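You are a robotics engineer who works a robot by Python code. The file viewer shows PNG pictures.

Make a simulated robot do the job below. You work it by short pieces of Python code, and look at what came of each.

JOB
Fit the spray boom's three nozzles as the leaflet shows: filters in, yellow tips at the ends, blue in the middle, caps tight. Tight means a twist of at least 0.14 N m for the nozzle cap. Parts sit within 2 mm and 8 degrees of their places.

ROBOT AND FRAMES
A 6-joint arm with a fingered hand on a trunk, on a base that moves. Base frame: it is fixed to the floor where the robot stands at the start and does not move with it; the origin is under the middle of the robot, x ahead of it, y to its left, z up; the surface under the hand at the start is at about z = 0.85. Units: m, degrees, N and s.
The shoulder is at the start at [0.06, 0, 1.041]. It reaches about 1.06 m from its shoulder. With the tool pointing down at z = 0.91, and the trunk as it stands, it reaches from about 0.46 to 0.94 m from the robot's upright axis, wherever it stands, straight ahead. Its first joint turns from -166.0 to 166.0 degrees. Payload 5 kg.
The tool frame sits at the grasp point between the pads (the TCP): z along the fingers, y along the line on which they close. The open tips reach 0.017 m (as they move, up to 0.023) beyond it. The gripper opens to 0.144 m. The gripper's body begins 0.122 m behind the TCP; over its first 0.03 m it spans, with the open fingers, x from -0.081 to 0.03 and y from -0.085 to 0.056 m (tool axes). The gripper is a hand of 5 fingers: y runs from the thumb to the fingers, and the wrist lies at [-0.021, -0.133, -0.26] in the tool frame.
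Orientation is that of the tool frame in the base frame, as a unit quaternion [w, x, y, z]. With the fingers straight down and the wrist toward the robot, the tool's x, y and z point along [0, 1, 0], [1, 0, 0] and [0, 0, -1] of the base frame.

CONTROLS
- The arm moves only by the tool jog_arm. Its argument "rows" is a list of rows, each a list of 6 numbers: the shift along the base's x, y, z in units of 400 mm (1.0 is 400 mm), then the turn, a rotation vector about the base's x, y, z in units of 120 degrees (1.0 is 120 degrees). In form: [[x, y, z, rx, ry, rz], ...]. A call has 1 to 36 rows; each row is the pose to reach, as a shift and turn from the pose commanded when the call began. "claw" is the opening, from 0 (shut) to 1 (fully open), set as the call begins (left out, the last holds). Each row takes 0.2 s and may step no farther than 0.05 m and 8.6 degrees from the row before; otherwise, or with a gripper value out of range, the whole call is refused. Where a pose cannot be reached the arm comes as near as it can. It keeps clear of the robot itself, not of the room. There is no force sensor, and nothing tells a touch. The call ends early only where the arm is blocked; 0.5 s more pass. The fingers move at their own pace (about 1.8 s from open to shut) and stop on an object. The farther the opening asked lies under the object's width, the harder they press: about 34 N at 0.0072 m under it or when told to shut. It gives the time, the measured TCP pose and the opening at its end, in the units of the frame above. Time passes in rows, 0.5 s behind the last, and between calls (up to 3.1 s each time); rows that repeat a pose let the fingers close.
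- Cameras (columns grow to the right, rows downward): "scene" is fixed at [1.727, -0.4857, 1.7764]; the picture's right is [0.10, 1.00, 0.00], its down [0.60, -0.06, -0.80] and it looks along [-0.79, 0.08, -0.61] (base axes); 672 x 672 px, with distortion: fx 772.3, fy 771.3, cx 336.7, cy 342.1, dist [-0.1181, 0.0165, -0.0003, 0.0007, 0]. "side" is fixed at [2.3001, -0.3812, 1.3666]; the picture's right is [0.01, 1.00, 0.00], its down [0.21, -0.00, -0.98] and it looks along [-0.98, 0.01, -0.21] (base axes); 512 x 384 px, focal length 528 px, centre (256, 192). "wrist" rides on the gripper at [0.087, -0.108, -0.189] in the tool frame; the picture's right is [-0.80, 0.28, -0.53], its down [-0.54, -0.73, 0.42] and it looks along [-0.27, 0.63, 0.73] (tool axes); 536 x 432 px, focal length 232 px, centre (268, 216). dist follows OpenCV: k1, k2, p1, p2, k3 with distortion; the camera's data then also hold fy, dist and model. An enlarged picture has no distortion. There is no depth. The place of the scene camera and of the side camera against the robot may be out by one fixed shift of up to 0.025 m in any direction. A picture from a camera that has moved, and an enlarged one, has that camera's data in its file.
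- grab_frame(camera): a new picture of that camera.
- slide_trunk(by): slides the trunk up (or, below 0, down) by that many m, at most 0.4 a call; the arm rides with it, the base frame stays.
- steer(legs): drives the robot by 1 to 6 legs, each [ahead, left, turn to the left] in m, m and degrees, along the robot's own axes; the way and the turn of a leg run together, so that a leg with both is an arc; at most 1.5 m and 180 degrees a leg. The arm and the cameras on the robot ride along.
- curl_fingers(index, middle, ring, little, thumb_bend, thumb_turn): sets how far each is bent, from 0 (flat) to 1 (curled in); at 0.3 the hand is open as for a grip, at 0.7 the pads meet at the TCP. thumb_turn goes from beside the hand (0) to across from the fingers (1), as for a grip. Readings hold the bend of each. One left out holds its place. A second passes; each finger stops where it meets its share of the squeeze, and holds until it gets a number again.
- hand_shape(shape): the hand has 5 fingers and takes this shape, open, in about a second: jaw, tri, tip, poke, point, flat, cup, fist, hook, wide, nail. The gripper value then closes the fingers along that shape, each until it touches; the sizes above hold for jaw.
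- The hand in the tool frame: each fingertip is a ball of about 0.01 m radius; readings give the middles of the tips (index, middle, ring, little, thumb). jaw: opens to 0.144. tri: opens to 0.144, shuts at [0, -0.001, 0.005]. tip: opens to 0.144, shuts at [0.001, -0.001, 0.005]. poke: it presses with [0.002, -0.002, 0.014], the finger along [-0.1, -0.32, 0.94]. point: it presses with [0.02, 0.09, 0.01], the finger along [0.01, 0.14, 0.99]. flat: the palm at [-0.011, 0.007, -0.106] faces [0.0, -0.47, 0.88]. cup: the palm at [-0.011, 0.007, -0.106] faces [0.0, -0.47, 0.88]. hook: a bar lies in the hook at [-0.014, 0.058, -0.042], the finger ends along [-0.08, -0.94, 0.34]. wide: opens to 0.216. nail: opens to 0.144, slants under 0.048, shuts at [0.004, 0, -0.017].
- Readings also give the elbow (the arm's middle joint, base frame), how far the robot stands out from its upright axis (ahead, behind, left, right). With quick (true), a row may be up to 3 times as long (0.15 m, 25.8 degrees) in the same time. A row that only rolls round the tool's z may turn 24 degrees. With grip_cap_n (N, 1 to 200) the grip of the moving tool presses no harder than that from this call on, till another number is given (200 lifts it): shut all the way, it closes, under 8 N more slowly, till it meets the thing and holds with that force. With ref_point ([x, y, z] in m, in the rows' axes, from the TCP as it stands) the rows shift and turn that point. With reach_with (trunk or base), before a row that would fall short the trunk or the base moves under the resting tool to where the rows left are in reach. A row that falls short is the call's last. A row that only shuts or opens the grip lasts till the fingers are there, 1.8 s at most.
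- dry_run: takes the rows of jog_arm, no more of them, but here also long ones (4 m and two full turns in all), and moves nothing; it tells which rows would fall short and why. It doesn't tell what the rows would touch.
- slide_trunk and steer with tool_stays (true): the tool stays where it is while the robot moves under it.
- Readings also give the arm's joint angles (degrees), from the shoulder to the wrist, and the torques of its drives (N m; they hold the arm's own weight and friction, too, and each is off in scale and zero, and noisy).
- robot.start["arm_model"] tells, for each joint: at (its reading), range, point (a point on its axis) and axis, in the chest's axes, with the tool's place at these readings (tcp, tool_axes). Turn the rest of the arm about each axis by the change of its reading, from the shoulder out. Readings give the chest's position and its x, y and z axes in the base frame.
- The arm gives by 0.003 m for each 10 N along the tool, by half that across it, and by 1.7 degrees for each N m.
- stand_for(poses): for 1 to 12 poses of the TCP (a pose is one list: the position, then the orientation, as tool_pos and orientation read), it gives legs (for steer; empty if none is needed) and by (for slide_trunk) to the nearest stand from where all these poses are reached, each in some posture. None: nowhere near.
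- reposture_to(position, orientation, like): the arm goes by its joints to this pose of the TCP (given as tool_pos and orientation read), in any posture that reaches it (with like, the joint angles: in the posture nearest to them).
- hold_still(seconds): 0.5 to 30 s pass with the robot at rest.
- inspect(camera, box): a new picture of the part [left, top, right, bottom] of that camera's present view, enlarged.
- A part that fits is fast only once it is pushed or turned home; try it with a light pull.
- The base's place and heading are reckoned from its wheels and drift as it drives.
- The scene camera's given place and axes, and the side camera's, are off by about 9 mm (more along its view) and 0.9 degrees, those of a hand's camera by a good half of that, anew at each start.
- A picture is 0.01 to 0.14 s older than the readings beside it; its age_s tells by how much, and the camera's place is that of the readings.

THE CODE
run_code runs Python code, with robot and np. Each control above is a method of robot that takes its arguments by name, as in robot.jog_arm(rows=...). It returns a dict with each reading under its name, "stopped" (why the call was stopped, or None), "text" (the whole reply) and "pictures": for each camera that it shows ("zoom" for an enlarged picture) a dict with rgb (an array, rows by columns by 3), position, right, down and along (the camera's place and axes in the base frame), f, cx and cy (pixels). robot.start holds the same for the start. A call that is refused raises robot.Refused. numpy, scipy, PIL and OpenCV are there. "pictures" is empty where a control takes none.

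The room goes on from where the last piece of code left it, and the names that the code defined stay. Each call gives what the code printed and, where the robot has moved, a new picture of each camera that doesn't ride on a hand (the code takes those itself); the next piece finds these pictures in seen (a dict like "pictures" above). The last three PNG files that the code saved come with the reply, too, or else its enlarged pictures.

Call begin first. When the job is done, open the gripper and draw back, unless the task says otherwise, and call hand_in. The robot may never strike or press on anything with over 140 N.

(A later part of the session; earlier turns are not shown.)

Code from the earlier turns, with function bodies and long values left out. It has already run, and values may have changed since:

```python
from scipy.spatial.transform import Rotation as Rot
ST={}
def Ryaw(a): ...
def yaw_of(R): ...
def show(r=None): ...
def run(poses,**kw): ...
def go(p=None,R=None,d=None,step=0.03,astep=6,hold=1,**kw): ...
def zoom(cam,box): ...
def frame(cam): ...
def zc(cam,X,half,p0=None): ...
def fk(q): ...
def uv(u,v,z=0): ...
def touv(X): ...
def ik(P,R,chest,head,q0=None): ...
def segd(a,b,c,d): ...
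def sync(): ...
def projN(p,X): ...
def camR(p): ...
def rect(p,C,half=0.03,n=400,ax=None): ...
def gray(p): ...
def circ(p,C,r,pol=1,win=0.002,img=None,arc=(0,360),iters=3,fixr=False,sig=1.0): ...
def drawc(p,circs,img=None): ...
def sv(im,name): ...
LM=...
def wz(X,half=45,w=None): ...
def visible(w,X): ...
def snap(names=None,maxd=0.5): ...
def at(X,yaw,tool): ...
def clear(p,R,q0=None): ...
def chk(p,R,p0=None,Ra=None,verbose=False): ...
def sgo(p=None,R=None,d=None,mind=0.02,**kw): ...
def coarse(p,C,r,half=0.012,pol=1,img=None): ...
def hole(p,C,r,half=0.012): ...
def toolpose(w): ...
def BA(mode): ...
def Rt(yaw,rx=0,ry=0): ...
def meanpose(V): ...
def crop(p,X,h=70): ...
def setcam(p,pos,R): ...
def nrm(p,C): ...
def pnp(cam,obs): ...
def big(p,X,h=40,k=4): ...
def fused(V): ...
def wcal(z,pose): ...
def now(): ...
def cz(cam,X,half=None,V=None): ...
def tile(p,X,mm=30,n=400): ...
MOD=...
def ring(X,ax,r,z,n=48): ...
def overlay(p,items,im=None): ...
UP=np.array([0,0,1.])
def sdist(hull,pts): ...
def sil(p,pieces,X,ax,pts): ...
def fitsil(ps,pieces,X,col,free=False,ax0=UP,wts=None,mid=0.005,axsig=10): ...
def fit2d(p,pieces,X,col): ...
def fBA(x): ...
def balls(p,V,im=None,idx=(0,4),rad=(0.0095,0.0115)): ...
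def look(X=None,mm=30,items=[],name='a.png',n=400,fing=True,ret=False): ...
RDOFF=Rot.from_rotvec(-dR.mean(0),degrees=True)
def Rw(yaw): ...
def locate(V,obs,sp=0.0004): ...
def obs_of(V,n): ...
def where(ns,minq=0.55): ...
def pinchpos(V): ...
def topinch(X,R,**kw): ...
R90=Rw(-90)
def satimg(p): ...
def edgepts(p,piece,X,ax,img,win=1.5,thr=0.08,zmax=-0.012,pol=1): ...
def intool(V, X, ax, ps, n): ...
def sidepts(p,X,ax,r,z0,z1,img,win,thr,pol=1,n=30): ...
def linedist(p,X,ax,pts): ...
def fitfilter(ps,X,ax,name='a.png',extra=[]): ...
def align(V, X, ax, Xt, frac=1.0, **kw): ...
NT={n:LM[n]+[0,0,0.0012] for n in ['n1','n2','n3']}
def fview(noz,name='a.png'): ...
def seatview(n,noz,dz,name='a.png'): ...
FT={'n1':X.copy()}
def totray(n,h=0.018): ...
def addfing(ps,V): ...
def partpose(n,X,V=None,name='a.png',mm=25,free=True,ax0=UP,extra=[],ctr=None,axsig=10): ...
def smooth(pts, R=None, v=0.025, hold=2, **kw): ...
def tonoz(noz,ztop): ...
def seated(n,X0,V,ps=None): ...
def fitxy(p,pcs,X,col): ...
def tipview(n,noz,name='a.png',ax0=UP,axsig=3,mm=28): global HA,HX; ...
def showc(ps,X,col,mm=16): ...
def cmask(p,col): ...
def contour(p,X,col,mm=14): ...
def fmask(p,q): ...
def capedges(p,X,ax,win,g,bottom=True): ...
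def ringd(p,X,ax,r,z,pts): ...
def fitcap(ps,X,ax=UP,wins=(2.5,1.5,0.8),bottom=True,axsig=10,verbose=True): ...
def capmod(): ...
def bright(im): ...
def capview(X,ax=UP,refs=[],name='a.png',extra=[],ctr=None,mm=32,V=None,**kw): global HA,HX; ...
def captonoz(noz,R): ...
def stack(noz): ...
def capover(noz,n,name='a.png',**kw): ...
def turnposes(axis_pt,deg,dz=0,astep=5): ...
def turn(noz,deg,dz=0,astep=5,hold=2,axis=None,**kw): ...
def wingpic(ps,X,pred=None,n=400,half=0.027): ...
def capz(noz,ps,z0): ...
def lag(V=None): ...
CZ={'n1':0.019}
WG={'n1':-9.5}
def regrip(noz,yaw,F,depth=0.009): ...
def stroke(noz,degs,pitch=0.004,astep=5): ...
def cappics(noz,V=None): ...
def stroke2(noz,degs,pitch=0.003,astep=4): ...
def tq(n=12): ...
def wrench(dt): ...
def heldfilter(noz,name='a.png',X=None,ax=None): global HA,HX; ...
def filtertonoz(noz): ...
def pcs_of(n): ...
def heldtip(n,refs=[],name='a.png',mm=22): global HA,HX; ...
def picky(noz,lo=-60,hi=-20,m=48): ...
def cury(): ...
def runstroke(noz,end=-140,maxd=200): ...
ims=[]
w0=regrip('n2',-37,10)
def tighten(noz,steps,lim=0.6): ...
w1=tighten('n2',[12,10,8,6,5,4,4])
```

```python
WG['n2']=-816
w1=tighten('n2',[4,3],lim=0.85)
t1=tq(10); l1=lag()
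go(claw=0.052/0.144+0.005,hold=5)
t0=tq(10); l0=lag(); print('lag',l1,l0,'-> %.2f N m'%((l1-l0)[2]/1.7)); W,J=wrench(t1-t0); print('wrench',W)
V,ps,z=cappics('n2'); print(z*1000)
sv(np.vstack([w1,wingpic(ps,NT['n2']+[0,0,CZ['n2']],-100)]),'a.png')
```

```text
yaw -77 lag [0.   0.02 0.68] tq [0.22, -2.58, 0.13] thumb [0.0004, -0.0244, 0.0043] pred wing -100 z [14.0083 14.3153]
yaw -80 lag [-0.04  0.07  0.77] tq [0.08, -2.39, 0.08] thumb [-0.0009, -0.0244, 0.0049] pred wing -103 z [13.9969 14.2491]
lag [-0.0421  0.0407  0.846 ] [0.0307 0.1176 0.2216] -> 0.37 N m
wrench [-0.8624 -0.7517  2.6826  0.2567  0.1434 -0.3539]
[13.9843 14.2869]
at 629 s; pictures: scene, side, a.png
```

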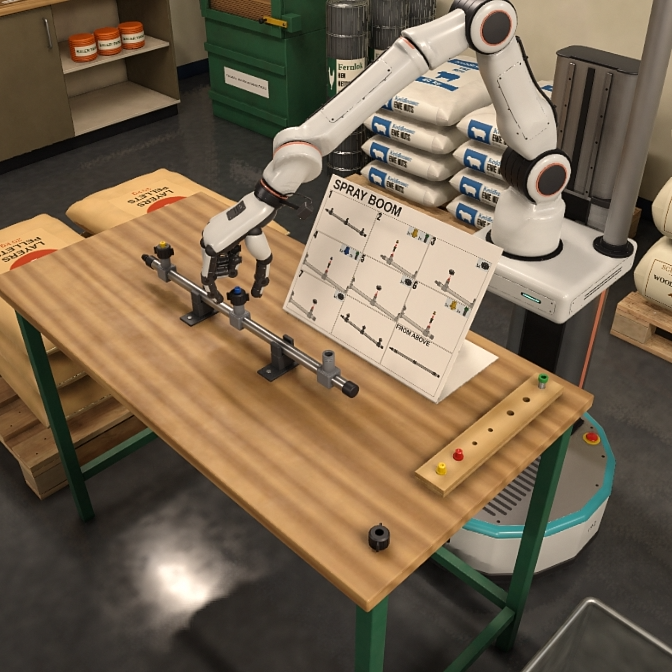

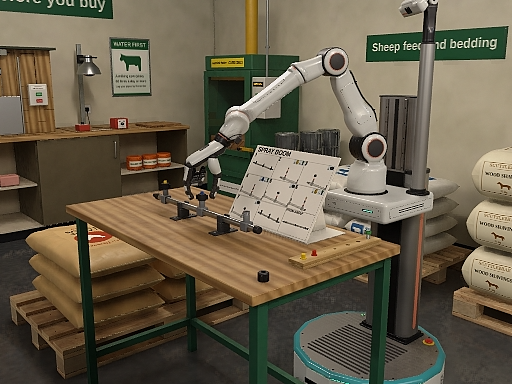

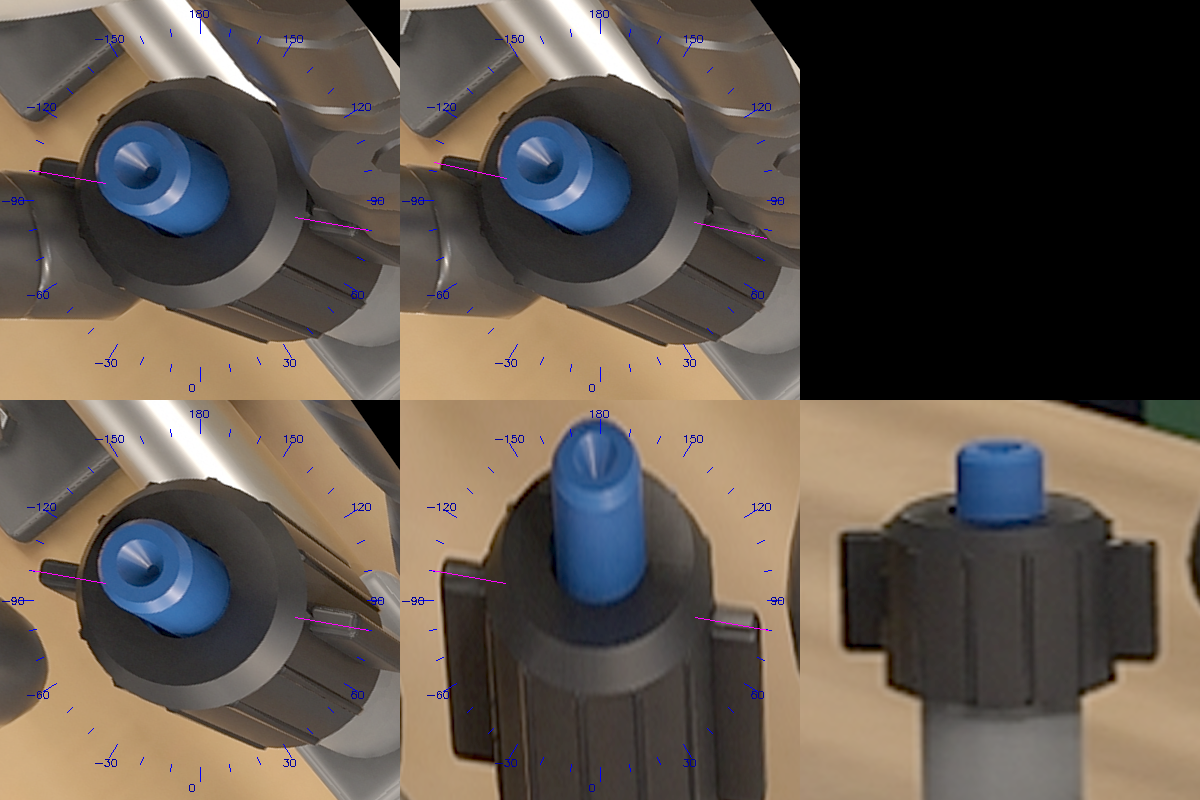

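```python
PINCH=np.array([0.0006,-0.0003,0.0045])
go(d=[0,0,0.05],step=0.012,hold=0)
go(claw=0.028/0.144+0.005,hold=1)
totray('f3')
V=where(['f3']); e=pinchpos(V)-LM['f3']; print(e*1000)
go(d=[-e[0]*0.7,-e[1]*0.7,-e[2]-0.0036],step=0.007,hold=3)
V=where(['f3']); e=pinchpos(V)-LM['f3']; print(e*1000); show()
look(LM['f3']-[0,0,0.004]);
```

```text
f3 q 0.77; corr [ 0.1342 -0.6528  0.2618]
[-0.2389 -0.7347 18.4239]
f3 q 0.68; corr [ 0.4938 -0.6838  0.1439]
[-0.1525 -0.7805 -3.7512]
t 644.0 p [0.6965, -0.0098, 0.8919] yaw -90.0 z [-0.002  0.002 -1.   ] w 0.0312 stop None J [-57.3, 11.2, 0.0, 130.4, -64.2, 63.9, 113.4]
at 644 s; pictures: scene, side, a.png
```

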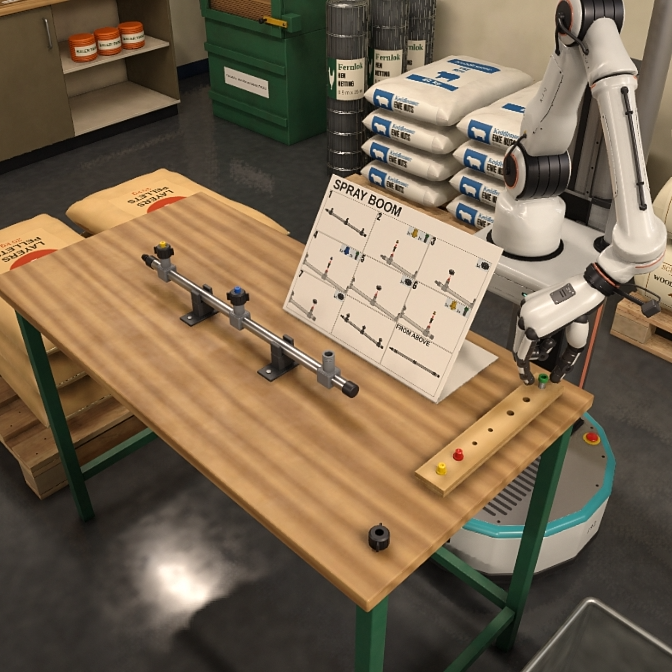

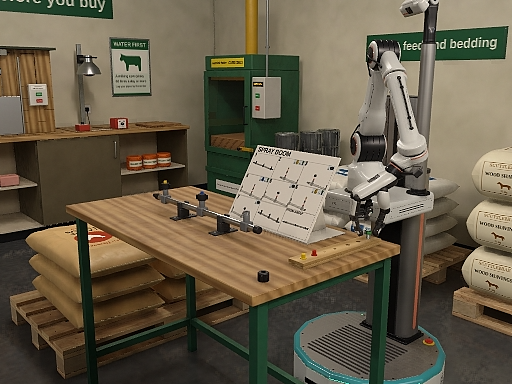

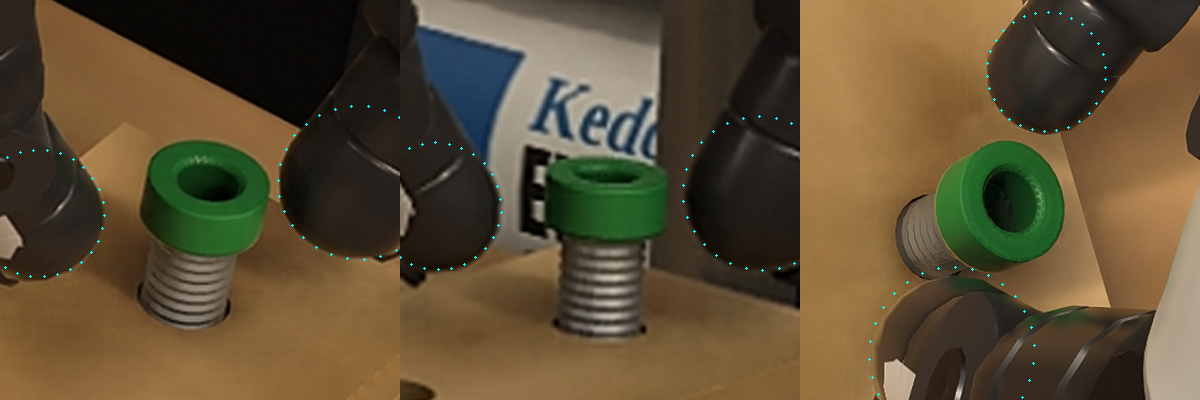

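```python
go(d=[0,0.0008,0],hold=2)
r=go(claw=0,grip_cap_n=6,hold=8); show(); print(r['fingertips'])
go(d=[0,0,0.012],step=0.003,hold=0); go(d=[0,0,0.028],step=0.007,hold=3)
HX=np.array([0.001,-0.0006,0.0008]);HA=np.array([0,0,-1.])
X,ax,V,ps=heldfilter(None)
```

```text
t 647.3 p [0.698, -0.0062, 0.8911] yaw -90.0 z [-0.002  0.002 -1.   ] w 0.0151 stop None J [-57.4, 11.3, 0.0, 130.3, -64.2, 64.0, 113.4]
[[0.0014, 0.0197, 0.0057], [-0.0122, -0.0035, -0.0757], [-0.0353, -0.0082, -0.0876], [-0.0506, -0.0093, -0.0958], [0.0011, -0.0161, 0.004]]
filter top [ 0.6989 -0.0095  0.9311] tilt [ 2.3 -3.6] [(58, 0.1), None, (31, 0.0)]
 in tool [1.2035 1.4453 0.7097] [2.2 3.4] w 0.0134
at 650 s; pictures: scene, side, a.png
```

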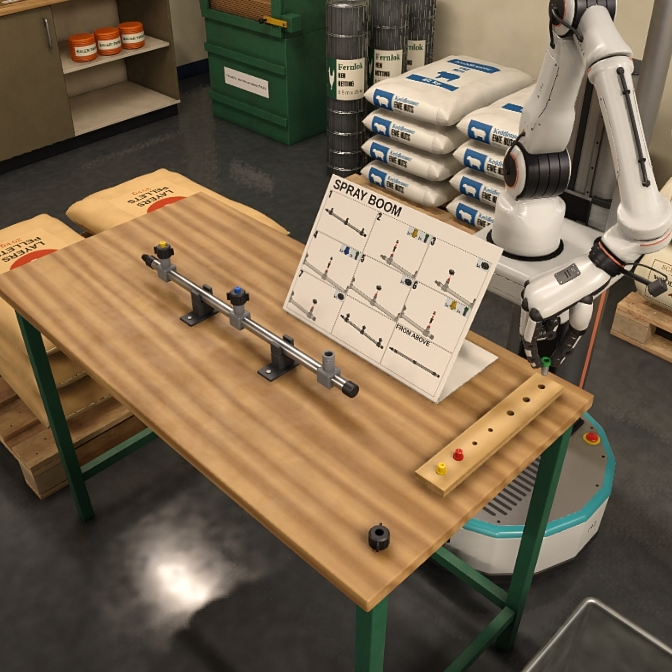

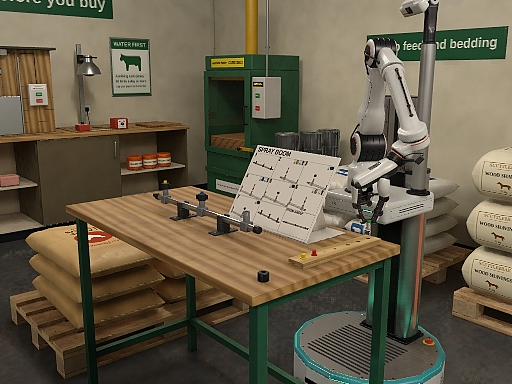

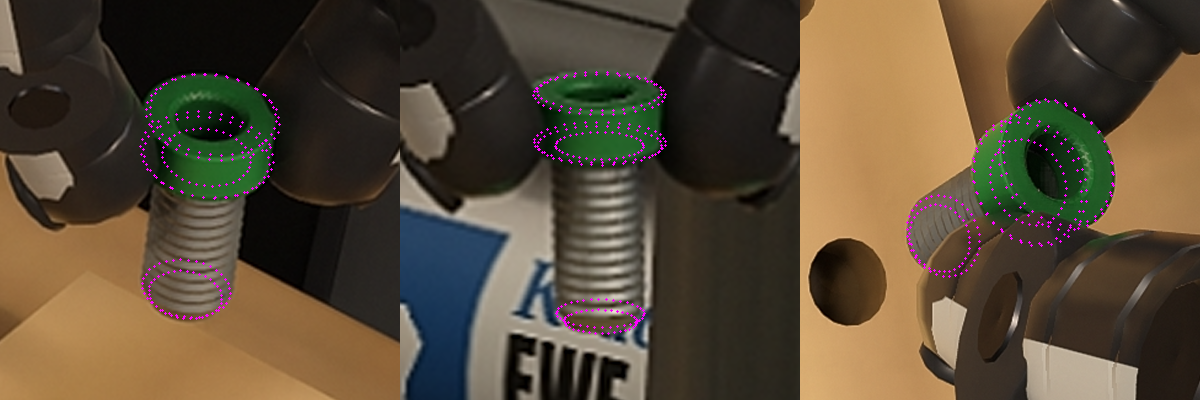

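```python
filtertonoz('n3')
X,ax,V,ps=heldfilter('n3','b.png')
ax=ax*[0.6,1,1]; ax/=np.linalg.norm(ax)
print(clear(NT['n3']+[0,0,0.012],Rot.from_rotvec(np.cross(ax,UP))*ST['cR'])[:3])
align(V,X,ax,NT['n3']+[0,0,0.034+0.005],step=0.008,astep=1.5,hold=3)
X,ax,V,ps=fview('n3'); show()
```

```text
n3 q 1.00; corr [-0.2453 -0.3989  0.2851]
filter top [ 0.6641 -0.3685  1.0201] tilt [ 4.9 -4.8] [(10, -0.17), (2, -0.42), (5, -0.26)]
 in tool [1.6681 1.2807 0.1475] [4.8 4.7] w 0.0133
(np.float64(0.08985706471820798), 15, np.float64(1.3577727375703963e-12))
filter top [ 0.6639 -0.3965  0.9878] tilt [-1.1  0.9] [(57, -0.08), (4, -0.58), (24, 0.07)]
 in tool [1.4136 1.6372 0.4427] [1.7 3.6] w 0.0133
top-nozzle [-0.1323  0.1797 38.1101] bottom [ 0.5258 -0.3731  4.121 ]
t 661.0 p [0.662, -0.3947, 0.9878] yaw -90.1 z [ 0.0499 -0.0799 -0.9956] w 0.0133 stop None J [-7.4, 12.0, 0.0, 114.4, -65.5, 39.3, 79.9]
at 661 s; pictures: scene, side, b.png, a.png
```

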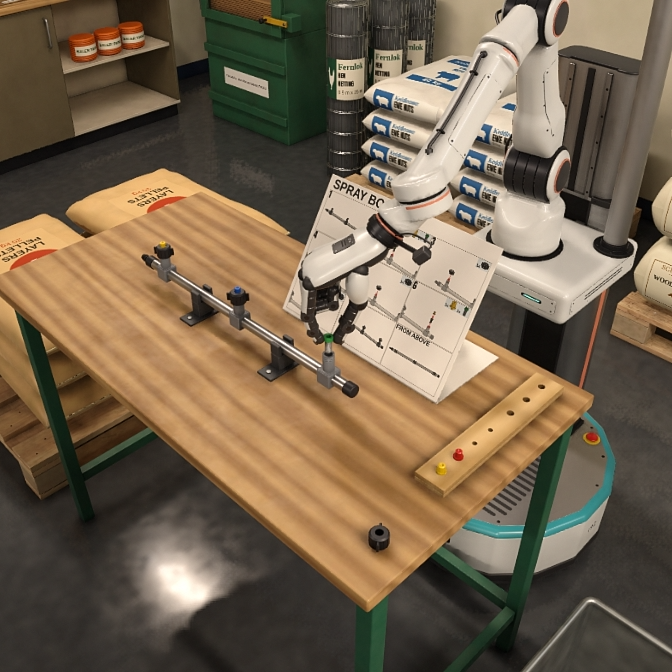

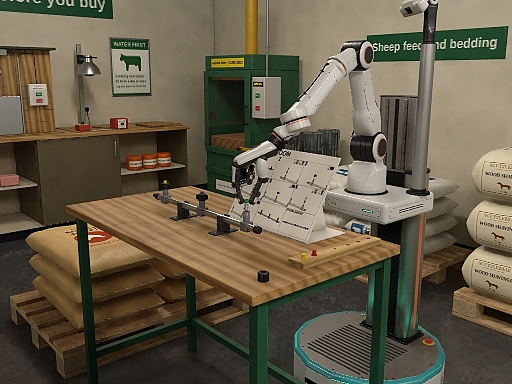

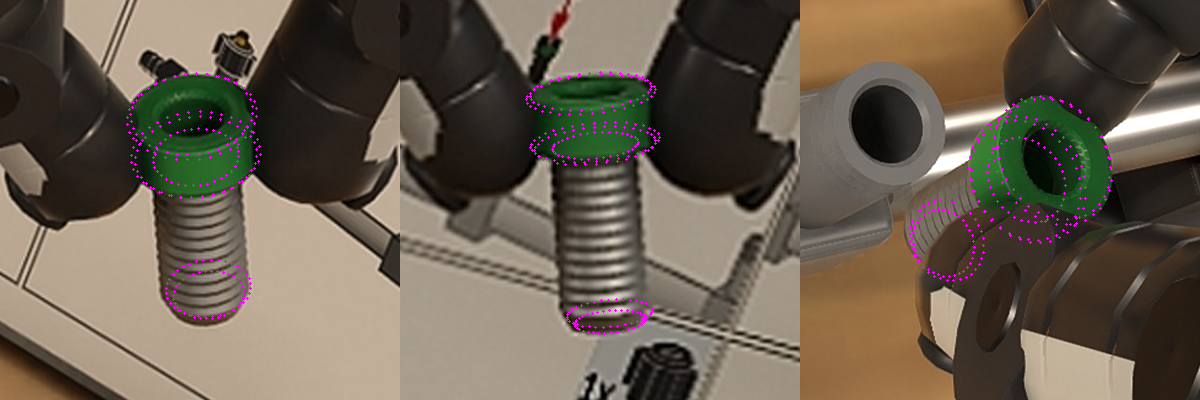

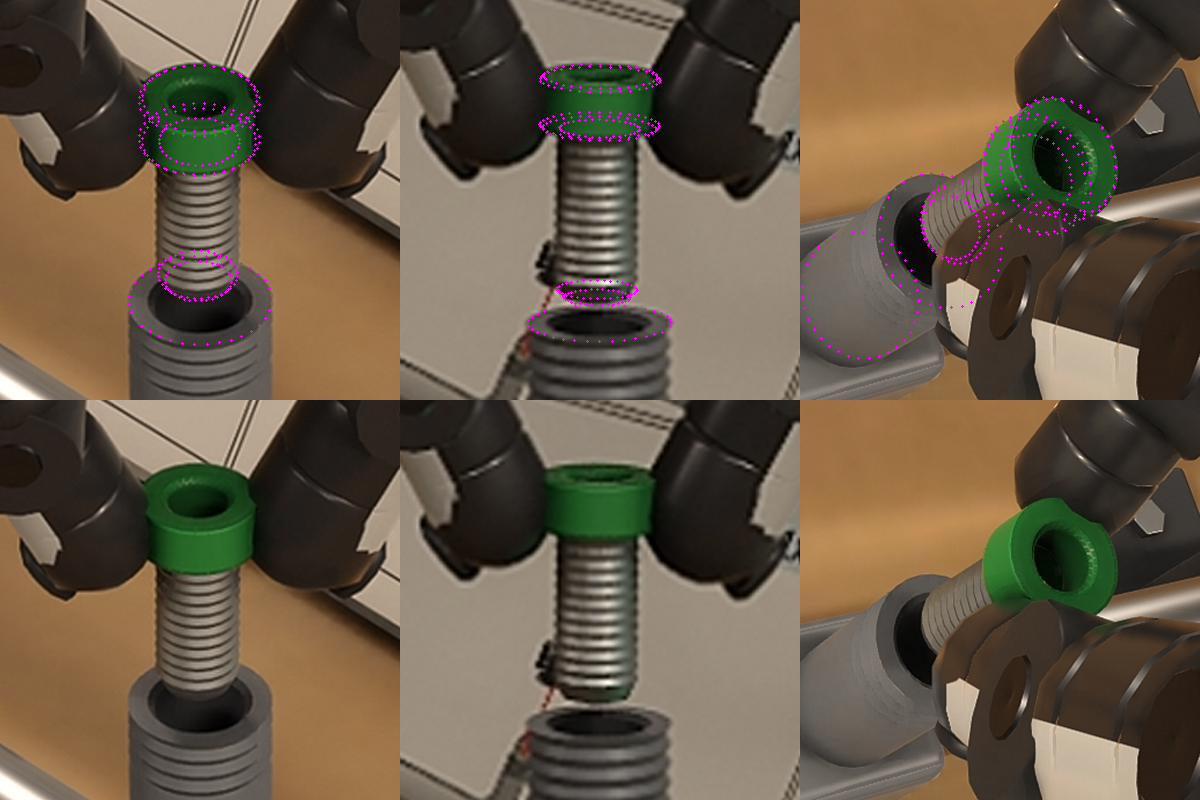

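```python
go(d=[-0.0003,0.0003,-0.002],hold=0); go(d=[0,0,-0.009],step=0.002,hold=2)
X,ax,V,ps=fview('n3',None); e=X-NT['n3']
assert e[2]<0.029 and np.linalg.norm(e[:2])<0.0015
go(d=[-e[0]*0.6,-e[1]*0.6,-e[2]+0.0118],step=0.0025,hold=2)
X,ax,V,ps=fview('n3','b.png')
if (X-NT['n3'])[2]<0.0135:
    go(claw=0.028/0.144+0.005,hold=5)
    go(d=[0,0,0.03],R=R90,step=0.01,hold=3)
    X,ax,V,ps=seatview('f3','n3',0.008)
    FT['n3']=fitxy(ps[0],MOD['f'][:1],NT['n3']+[0,0,0.008],'g'); print((FT['n3']-NT['n3'])*1000)
```

```text
filter top [ 0.664  -0.3958  0.9773] tilt [2.2 0.8] [(35, -0.08), (2, 0.57), (5, -0.24)]
 in tool [1.5863 1.4772 0.4567] [5.  3.7] w 0.0133
top-nozzle [ 0.0121  0.8565 27.5893] bottom [-1.2948  0.3935 -6.3824]
Traceback (most recent call last):
  File "code88", line 3, in <module>
    X,ax,V,ps=fview('n3',None); e=X-NT['n3']
              ~~~~~^^^^^^^^^^^
  File "code34", line 8, in fview
    sv(np.vstack([np.hstack([overlay(tile(p,c,30),[('f',X,ax),('n',NT[noz],UP)]) for p in ps]),np.hstack([tile(p,c,30)['rgb'] for p in ps])]),name)
    ~~^^^^^^^^^^^^^^^^^^^^^^^^^^^^^^^^^^^^^^^^^^^^^^^^^^^^^^^^^^^^^^^^^^^^^^^^^^^^^^^^^^^^^^^^^^^^^^^^^^^^^^^^^^^^^^^^^^^^^^^^^^^^^^^^^^^^^^^^^^^^^
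  File "code11", line 41, in sv
    def sv(im,name): Image.fromarray(im).save(name)
                     ~~~~~~~~~~~~~~~~~~~~~~~~^^^^^^
ValueError: unknown file extension:
at 663 s; pictures: scene, side, 1176_zoom.png, 1177_zoom.png, 1178_zoom.png
```

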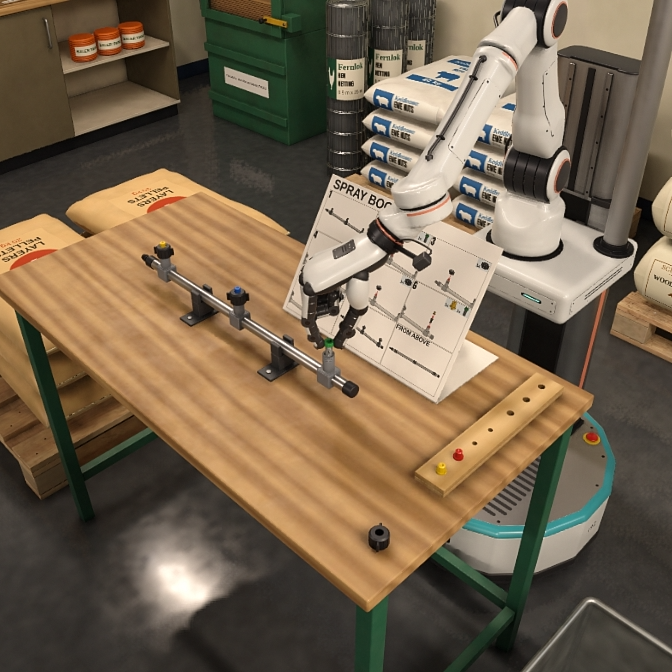

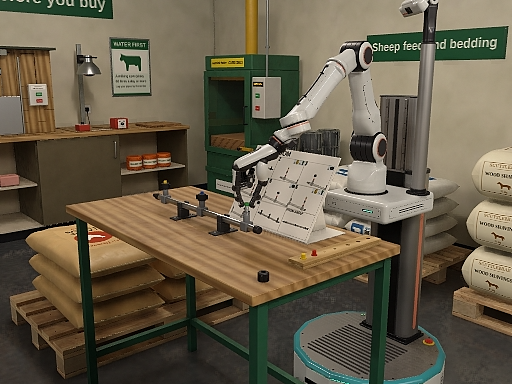

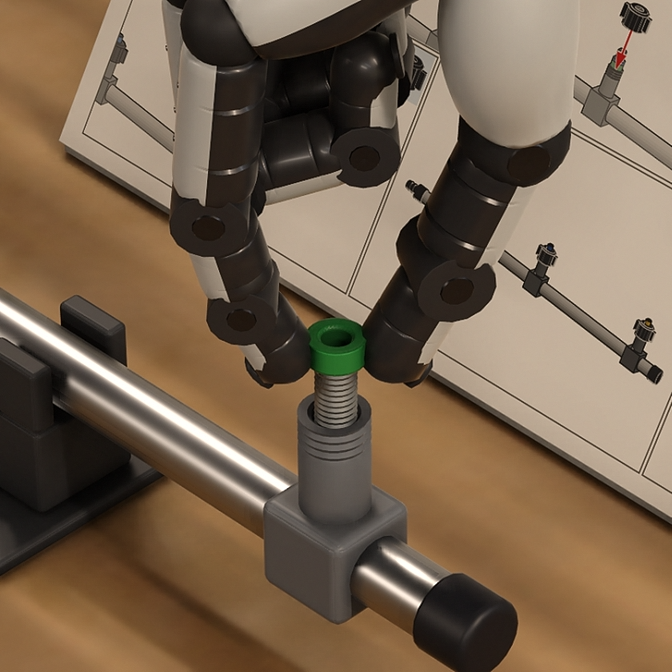

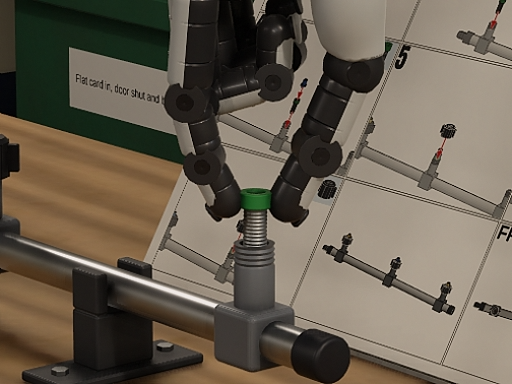

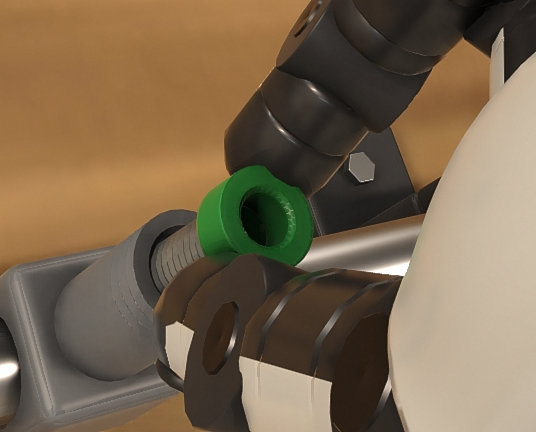

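```python
go(d=[0,-0.0006,-0.0158],step=0.0025,hold=2)
X,ax,V,ps=fview('n3','b.png')
if (X-NT['n3'])[2]<0.0135:
    go(claw=0.028/0.144+0.005,hold=5)
    go(d=[0,0,0.03],R=R90,step=0.01,hold=3)
    X,ax,V,ps=seatview('f3','n3',0.008)
    FT['n3']=fitxy(ps[0],MOD['f'][:1],NT['n3']+[0,0,0.008],'g'); print((FT['n3']-NT['n3'])*1000)
```

```text
filter top [ 0.6644 -0.3974  0.9611] tilt [ 3.9 -2.9] [(1, 0.04), None, (21, 0.25)]
 in tool [2.3453 1.4566 0.7377] [6.7 7.4] w 0.0134
top-nozzle [ 0.3702 -0.6684 11.397 ] bottom [ -1.9607   1.0535 -22.4793]
top [ 0.6648 -0.3971  0.9574] tilt deg [4.  0.5] in tool mm [ 2.47  1.26 34.42] [(183, 0.05, 0.97), (96, -0.09, 0.8), (120, 0.08, 0.61)]
top-nozzle [ 0.8211 -0.4265  7.7163]
[ 0.7393 -0.5459  8.    ]
at 669 s; pictures: scene, side, b.png, a.png
```

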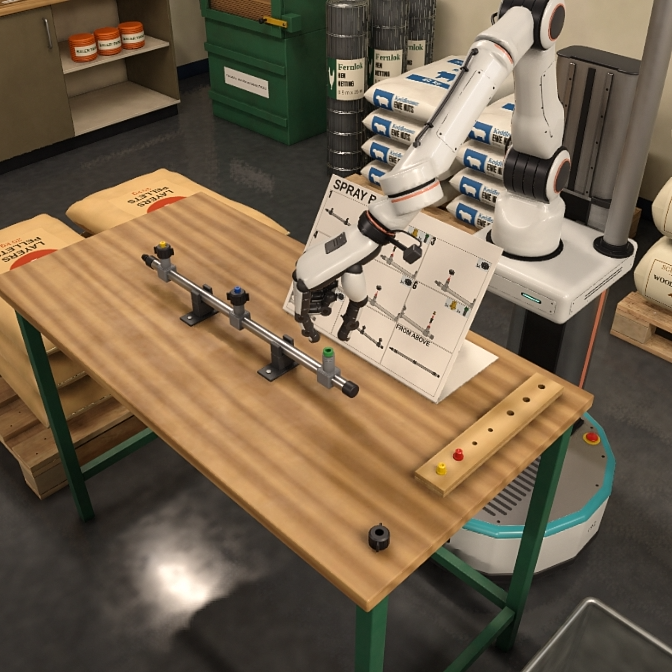

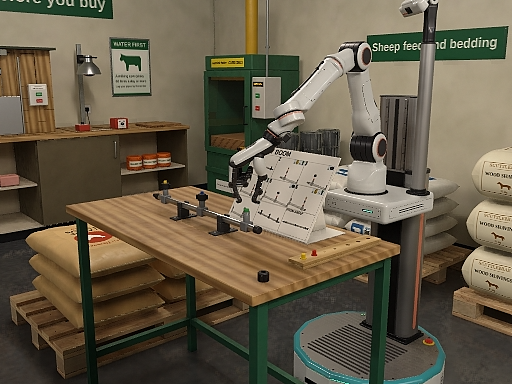

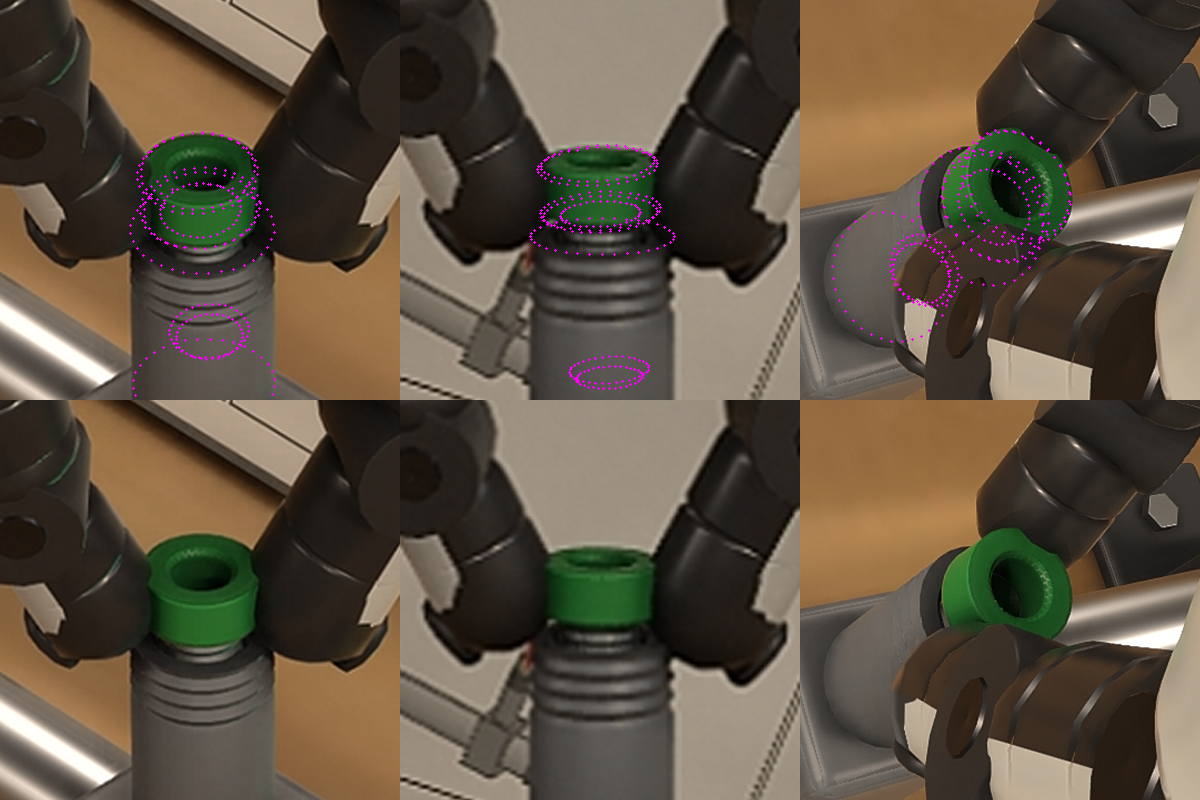

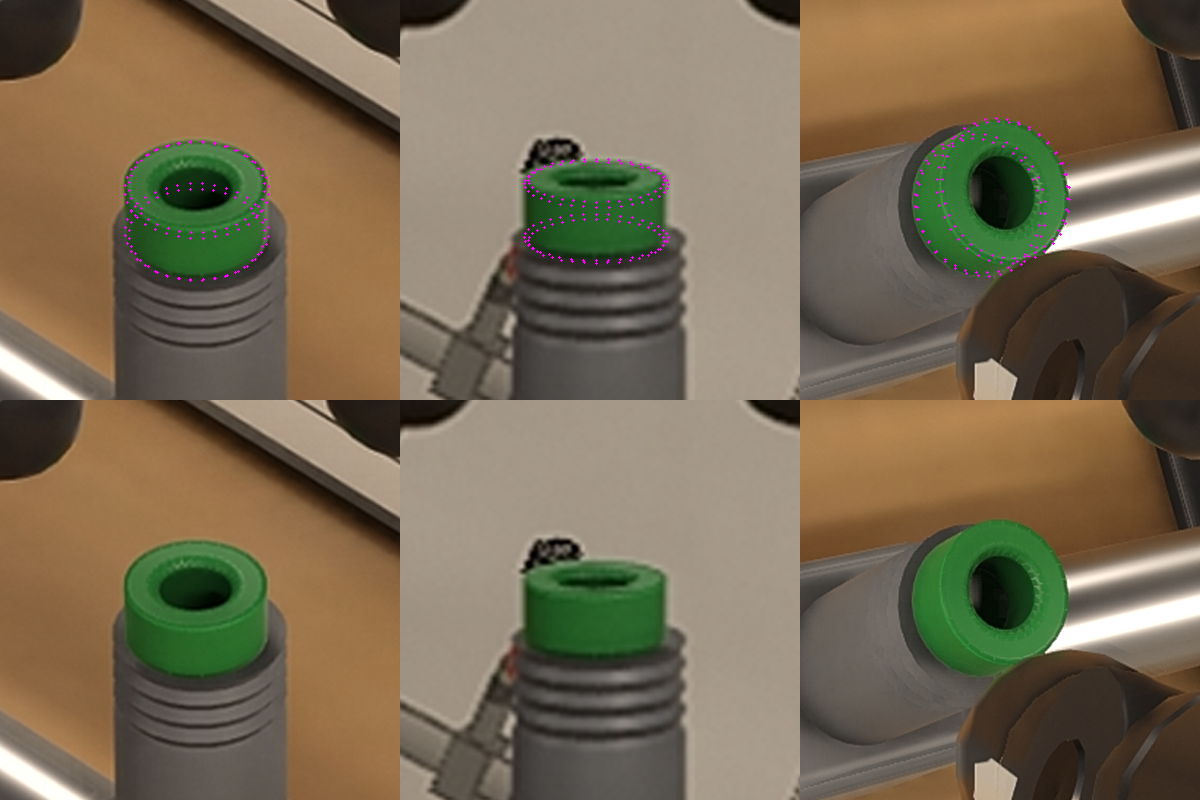

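```python
PINCH=np.array([0.0008,-0.0008,0.0045])
go(claw=0.022/0.144+0.005,hold=1)
totray('y1')
V=where(['y1','c3']); e=pinchpos(V)-LM['y1']; print(e*1000)
go(d=[-e[0]*0.7,-e[1]*0.7,-e[2]+0.0015],step=0.006,hold=3)
V=where(['y1','c3']); e=pinchpos(V)-LM['y1']; print(e*1000)
go(d=[-e[0]*0.7,-e[1]*0.7,-e[2]-0.0021],step=0.0015,hold=3)
V=where(['y1','c3']); e=pinchpos(V)-LM['y1']; print(e*1000); show(); print(ST['r']['fingertips'])
look(LM['y1']-[0,0,0.004]);
```

```text
y1 q 0.77; c3 q 1.00; corr [-0.3069 -1.2185 -0.352 ]
[-0.6825 -1.3992 18.1064]
y1 q 0.80; c3 q 1.00; corr [-0.0705 -1.033  -0.4282]
[-0.0399 -0.2605  0.902 ]
y1 q 0.82; c3 q 1.00; corr [-0.2451 -1.4996 -0.3698]
[-0.0949 -0.131  -1.4794]
t 679.6 p [0.8849, -0.2351, 0.886] yaw -89.9 z [-0.004 -0.    -1.   ] w 0.0259 stop None J [-33.2, 38.8, 0.0, 88.0, -63.3, 60.6, 86.2]
[[0.0009, 0.0208, 0.0048], [-0.0128, -0.0055, -0.0671], [-0.0349, -0.0098, -0.0781], [-0.0514, -0.0109, -0.0881], [0.0001, -0.0229, 0.0043]]
at 680 s; pictures: scene, side, a.png
```

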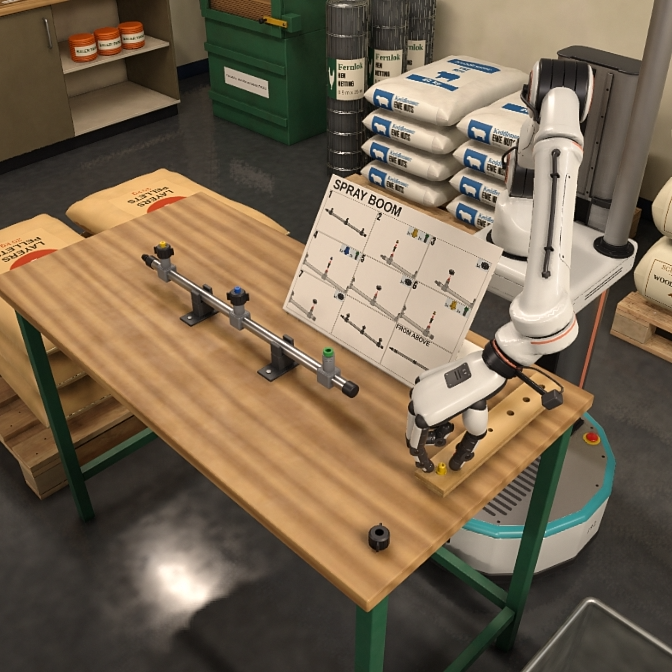

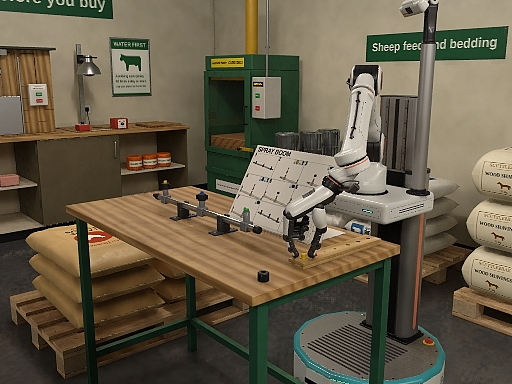

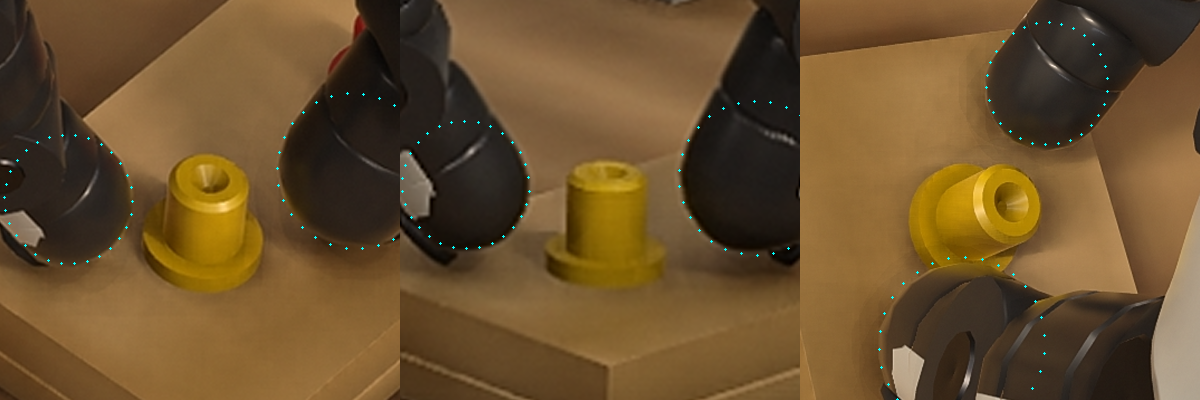

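```python
go(d=[0.0001,0.0,-0.001],hold=2)
r=go(claw=0,grip_cap_n=5,hold=8); show(); print(r['fingertips'])
go(d=[0,0,0.008],step=0.002,hold=0); go(d=[0,0,0.012],step=0.004,hold=3); show(); print(ST['r']['fingertips'])
HX=np.array([0,-0.002,0.003])
X,ax,V,ps=heldtip('y1',['c3'])
```

```text
t 683.1 p [0.8856, -0.236, 0.8863] yaw -89.9 z [-0.002 -0.002 -1.   ] w 0.0056 stop None J [-33.2, 38.8, 0.0, 87.9, -63.5, 60.6, 86.4]
[[0.0015, 0.0121, 0.0054], [-0.0124, -0.0043, -0.0807], [-0.0361, -0.0074, -0.0901], [-0.0521, -0.0079, -0.0979], [0.0006, -0.0171, 0.0038]]
t 685.5 p [0.8856, -0.2361, 0.9049] yaw -89.9 z [-0.002 -0.    -1.   ] w 0.006 stop None J [-33.2, 37.3, 0.0, 87.5, -62.8, 62.2, 83.9]
[[0.0011, 0.0118, 0.0059], [-0.0124, -0.0043, -0.0807], [-0.035, -0.0071, -0.0909], [-0.0521, -0.008, -0.0991], [0.0006, -0.0171, 0.0038]]
c3 q 1.00; corr [-0.3364  0.1282 -0.176 ]
tilt [-0.2 -3.1] in tool [ 0.282  -1.6032  3.468 ] [(100, 0.22, 0.88), (71, -0.03, 0.69), (188, 0.04, 0.8)]
at 686 s; pictures: scene, side, a.png
```

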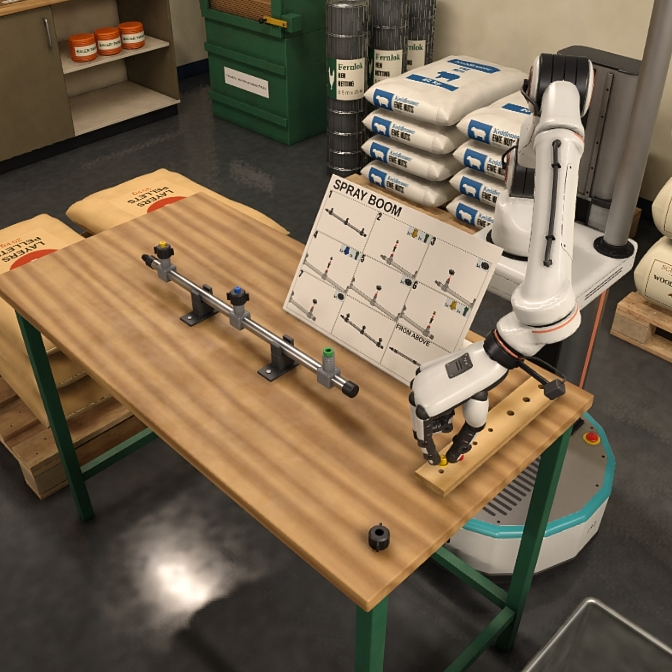

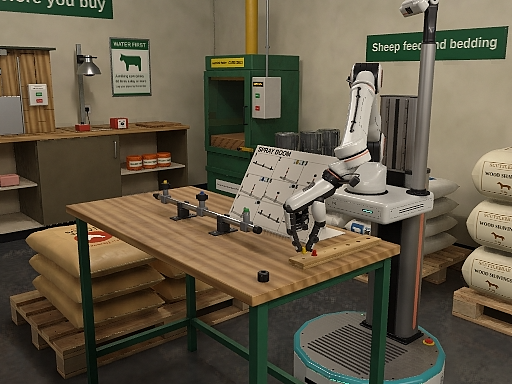

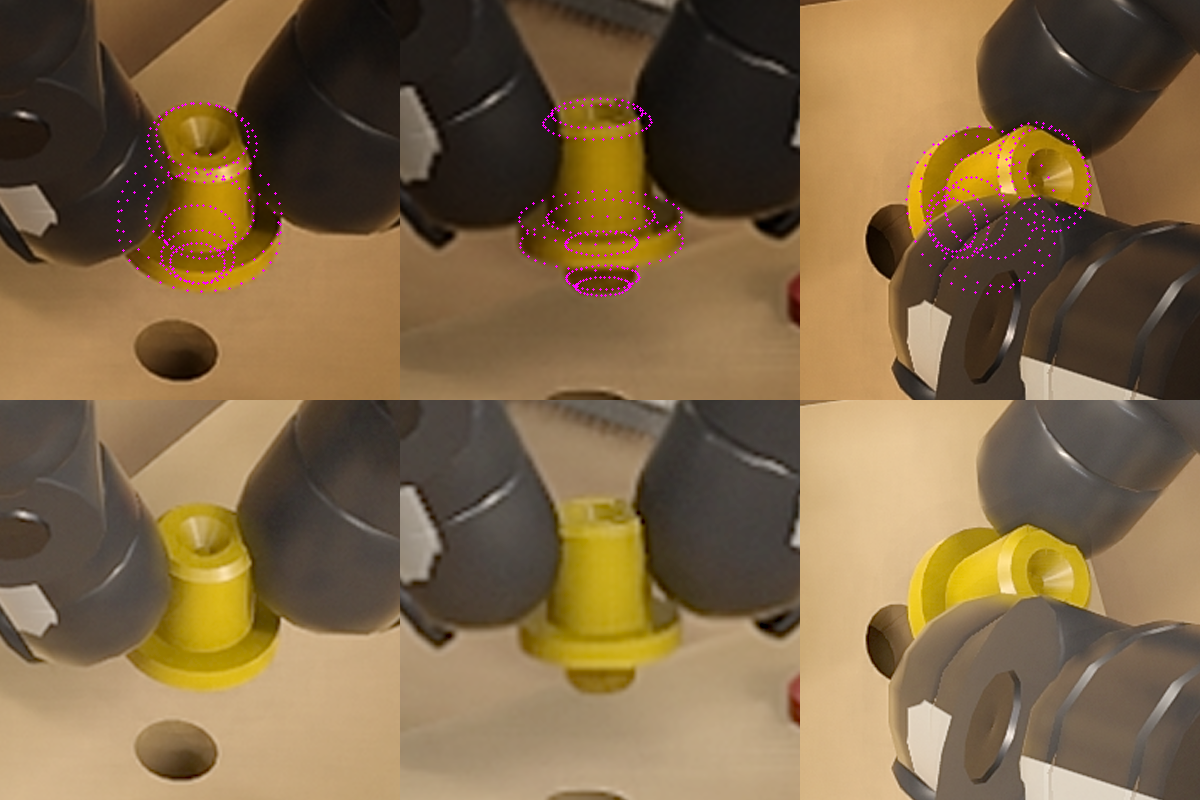

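```python
tonoz('n3',FT['n3'][2]+0.020+0.009); show()
X,ax,V,ps=tipview('y1','n3',axsig=2,name='b.png')
if np.linalg.norm(ax[:2])<0.14:
    align(V,X,ax,FT['n3']+[0,0,0.020+0.007],frac=0.8,step=0.01,astep=1,hold=2)
    X,ax,V,ps=tipview('y1','n3',axsig=2,name='c.png')
    e=X-0.017*ax-FT['n3']
    go(d=[-e[0]*0.7,-e[1]*0.7,-(X-FT['n3'])[2]+0.0225],step=0.002,hold=3)
    X,ax,V,ps=tipview('y1','n3',axsig=2,name='c.png'); show()
```

```text
t 691.0 p [0.6637, -0.4002, 0.9904] yaw -90.0 z [-0.002  0.    -1.   ] w 0.0062 stop None J [-6.5, 14.7, 0.0, 108.4, -56.1, 44.6, 65.8]
wrist corr [ 0.0464 -0.2676  0.1054]
tip top-filter [-1.1716 -0.7906 29.0483] tilt [-1.1 -2.8] stem end [-0.7742  0.2041  9.0771] in tool [ 0.103  -1.4628  3.8356] [(97, 0.03, 0.78), (70, -0.32, 0.54), (190, 0.02, 0.84)]
wrist corr [-0.0334 -0.7498  0.3972]
tip top-filter [ 0.2774  0.5201 27.0301] tilt [0.1 0.1] stem end [0.2587 0.497  7.0301] in tool [ 0.1568 -1.6101  3.9216] [(96, 0.03, 0.93), (69, -0.37, 0.48), (103, -0.0, 0.77)]
wrist corr [ 0.4698 -0.9901  0.3093]
tip top-filter [ 0.1704 -0.1187 23.2255] tilt [-0.4  0.1] stem end [ 0.3229 -0.1539  3.2261] in tool [ 0.1825 -1.865   3.462 ] [(98, 0.16, 0.76), (65, -0.36, 0.46), (109, -0.0, 0.72)]
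t 693.4 p [0.6641, -0.3983, 0.9853] yaw -90.1 z [-0.018  -0.034  -0.9993] w 0.0062 stop None J [-7.8, 15.1, 0.0, 109.5, -61.1, 44.8, 70.8]
at 693 s; pictures: scene, side, b.png, c.png
```

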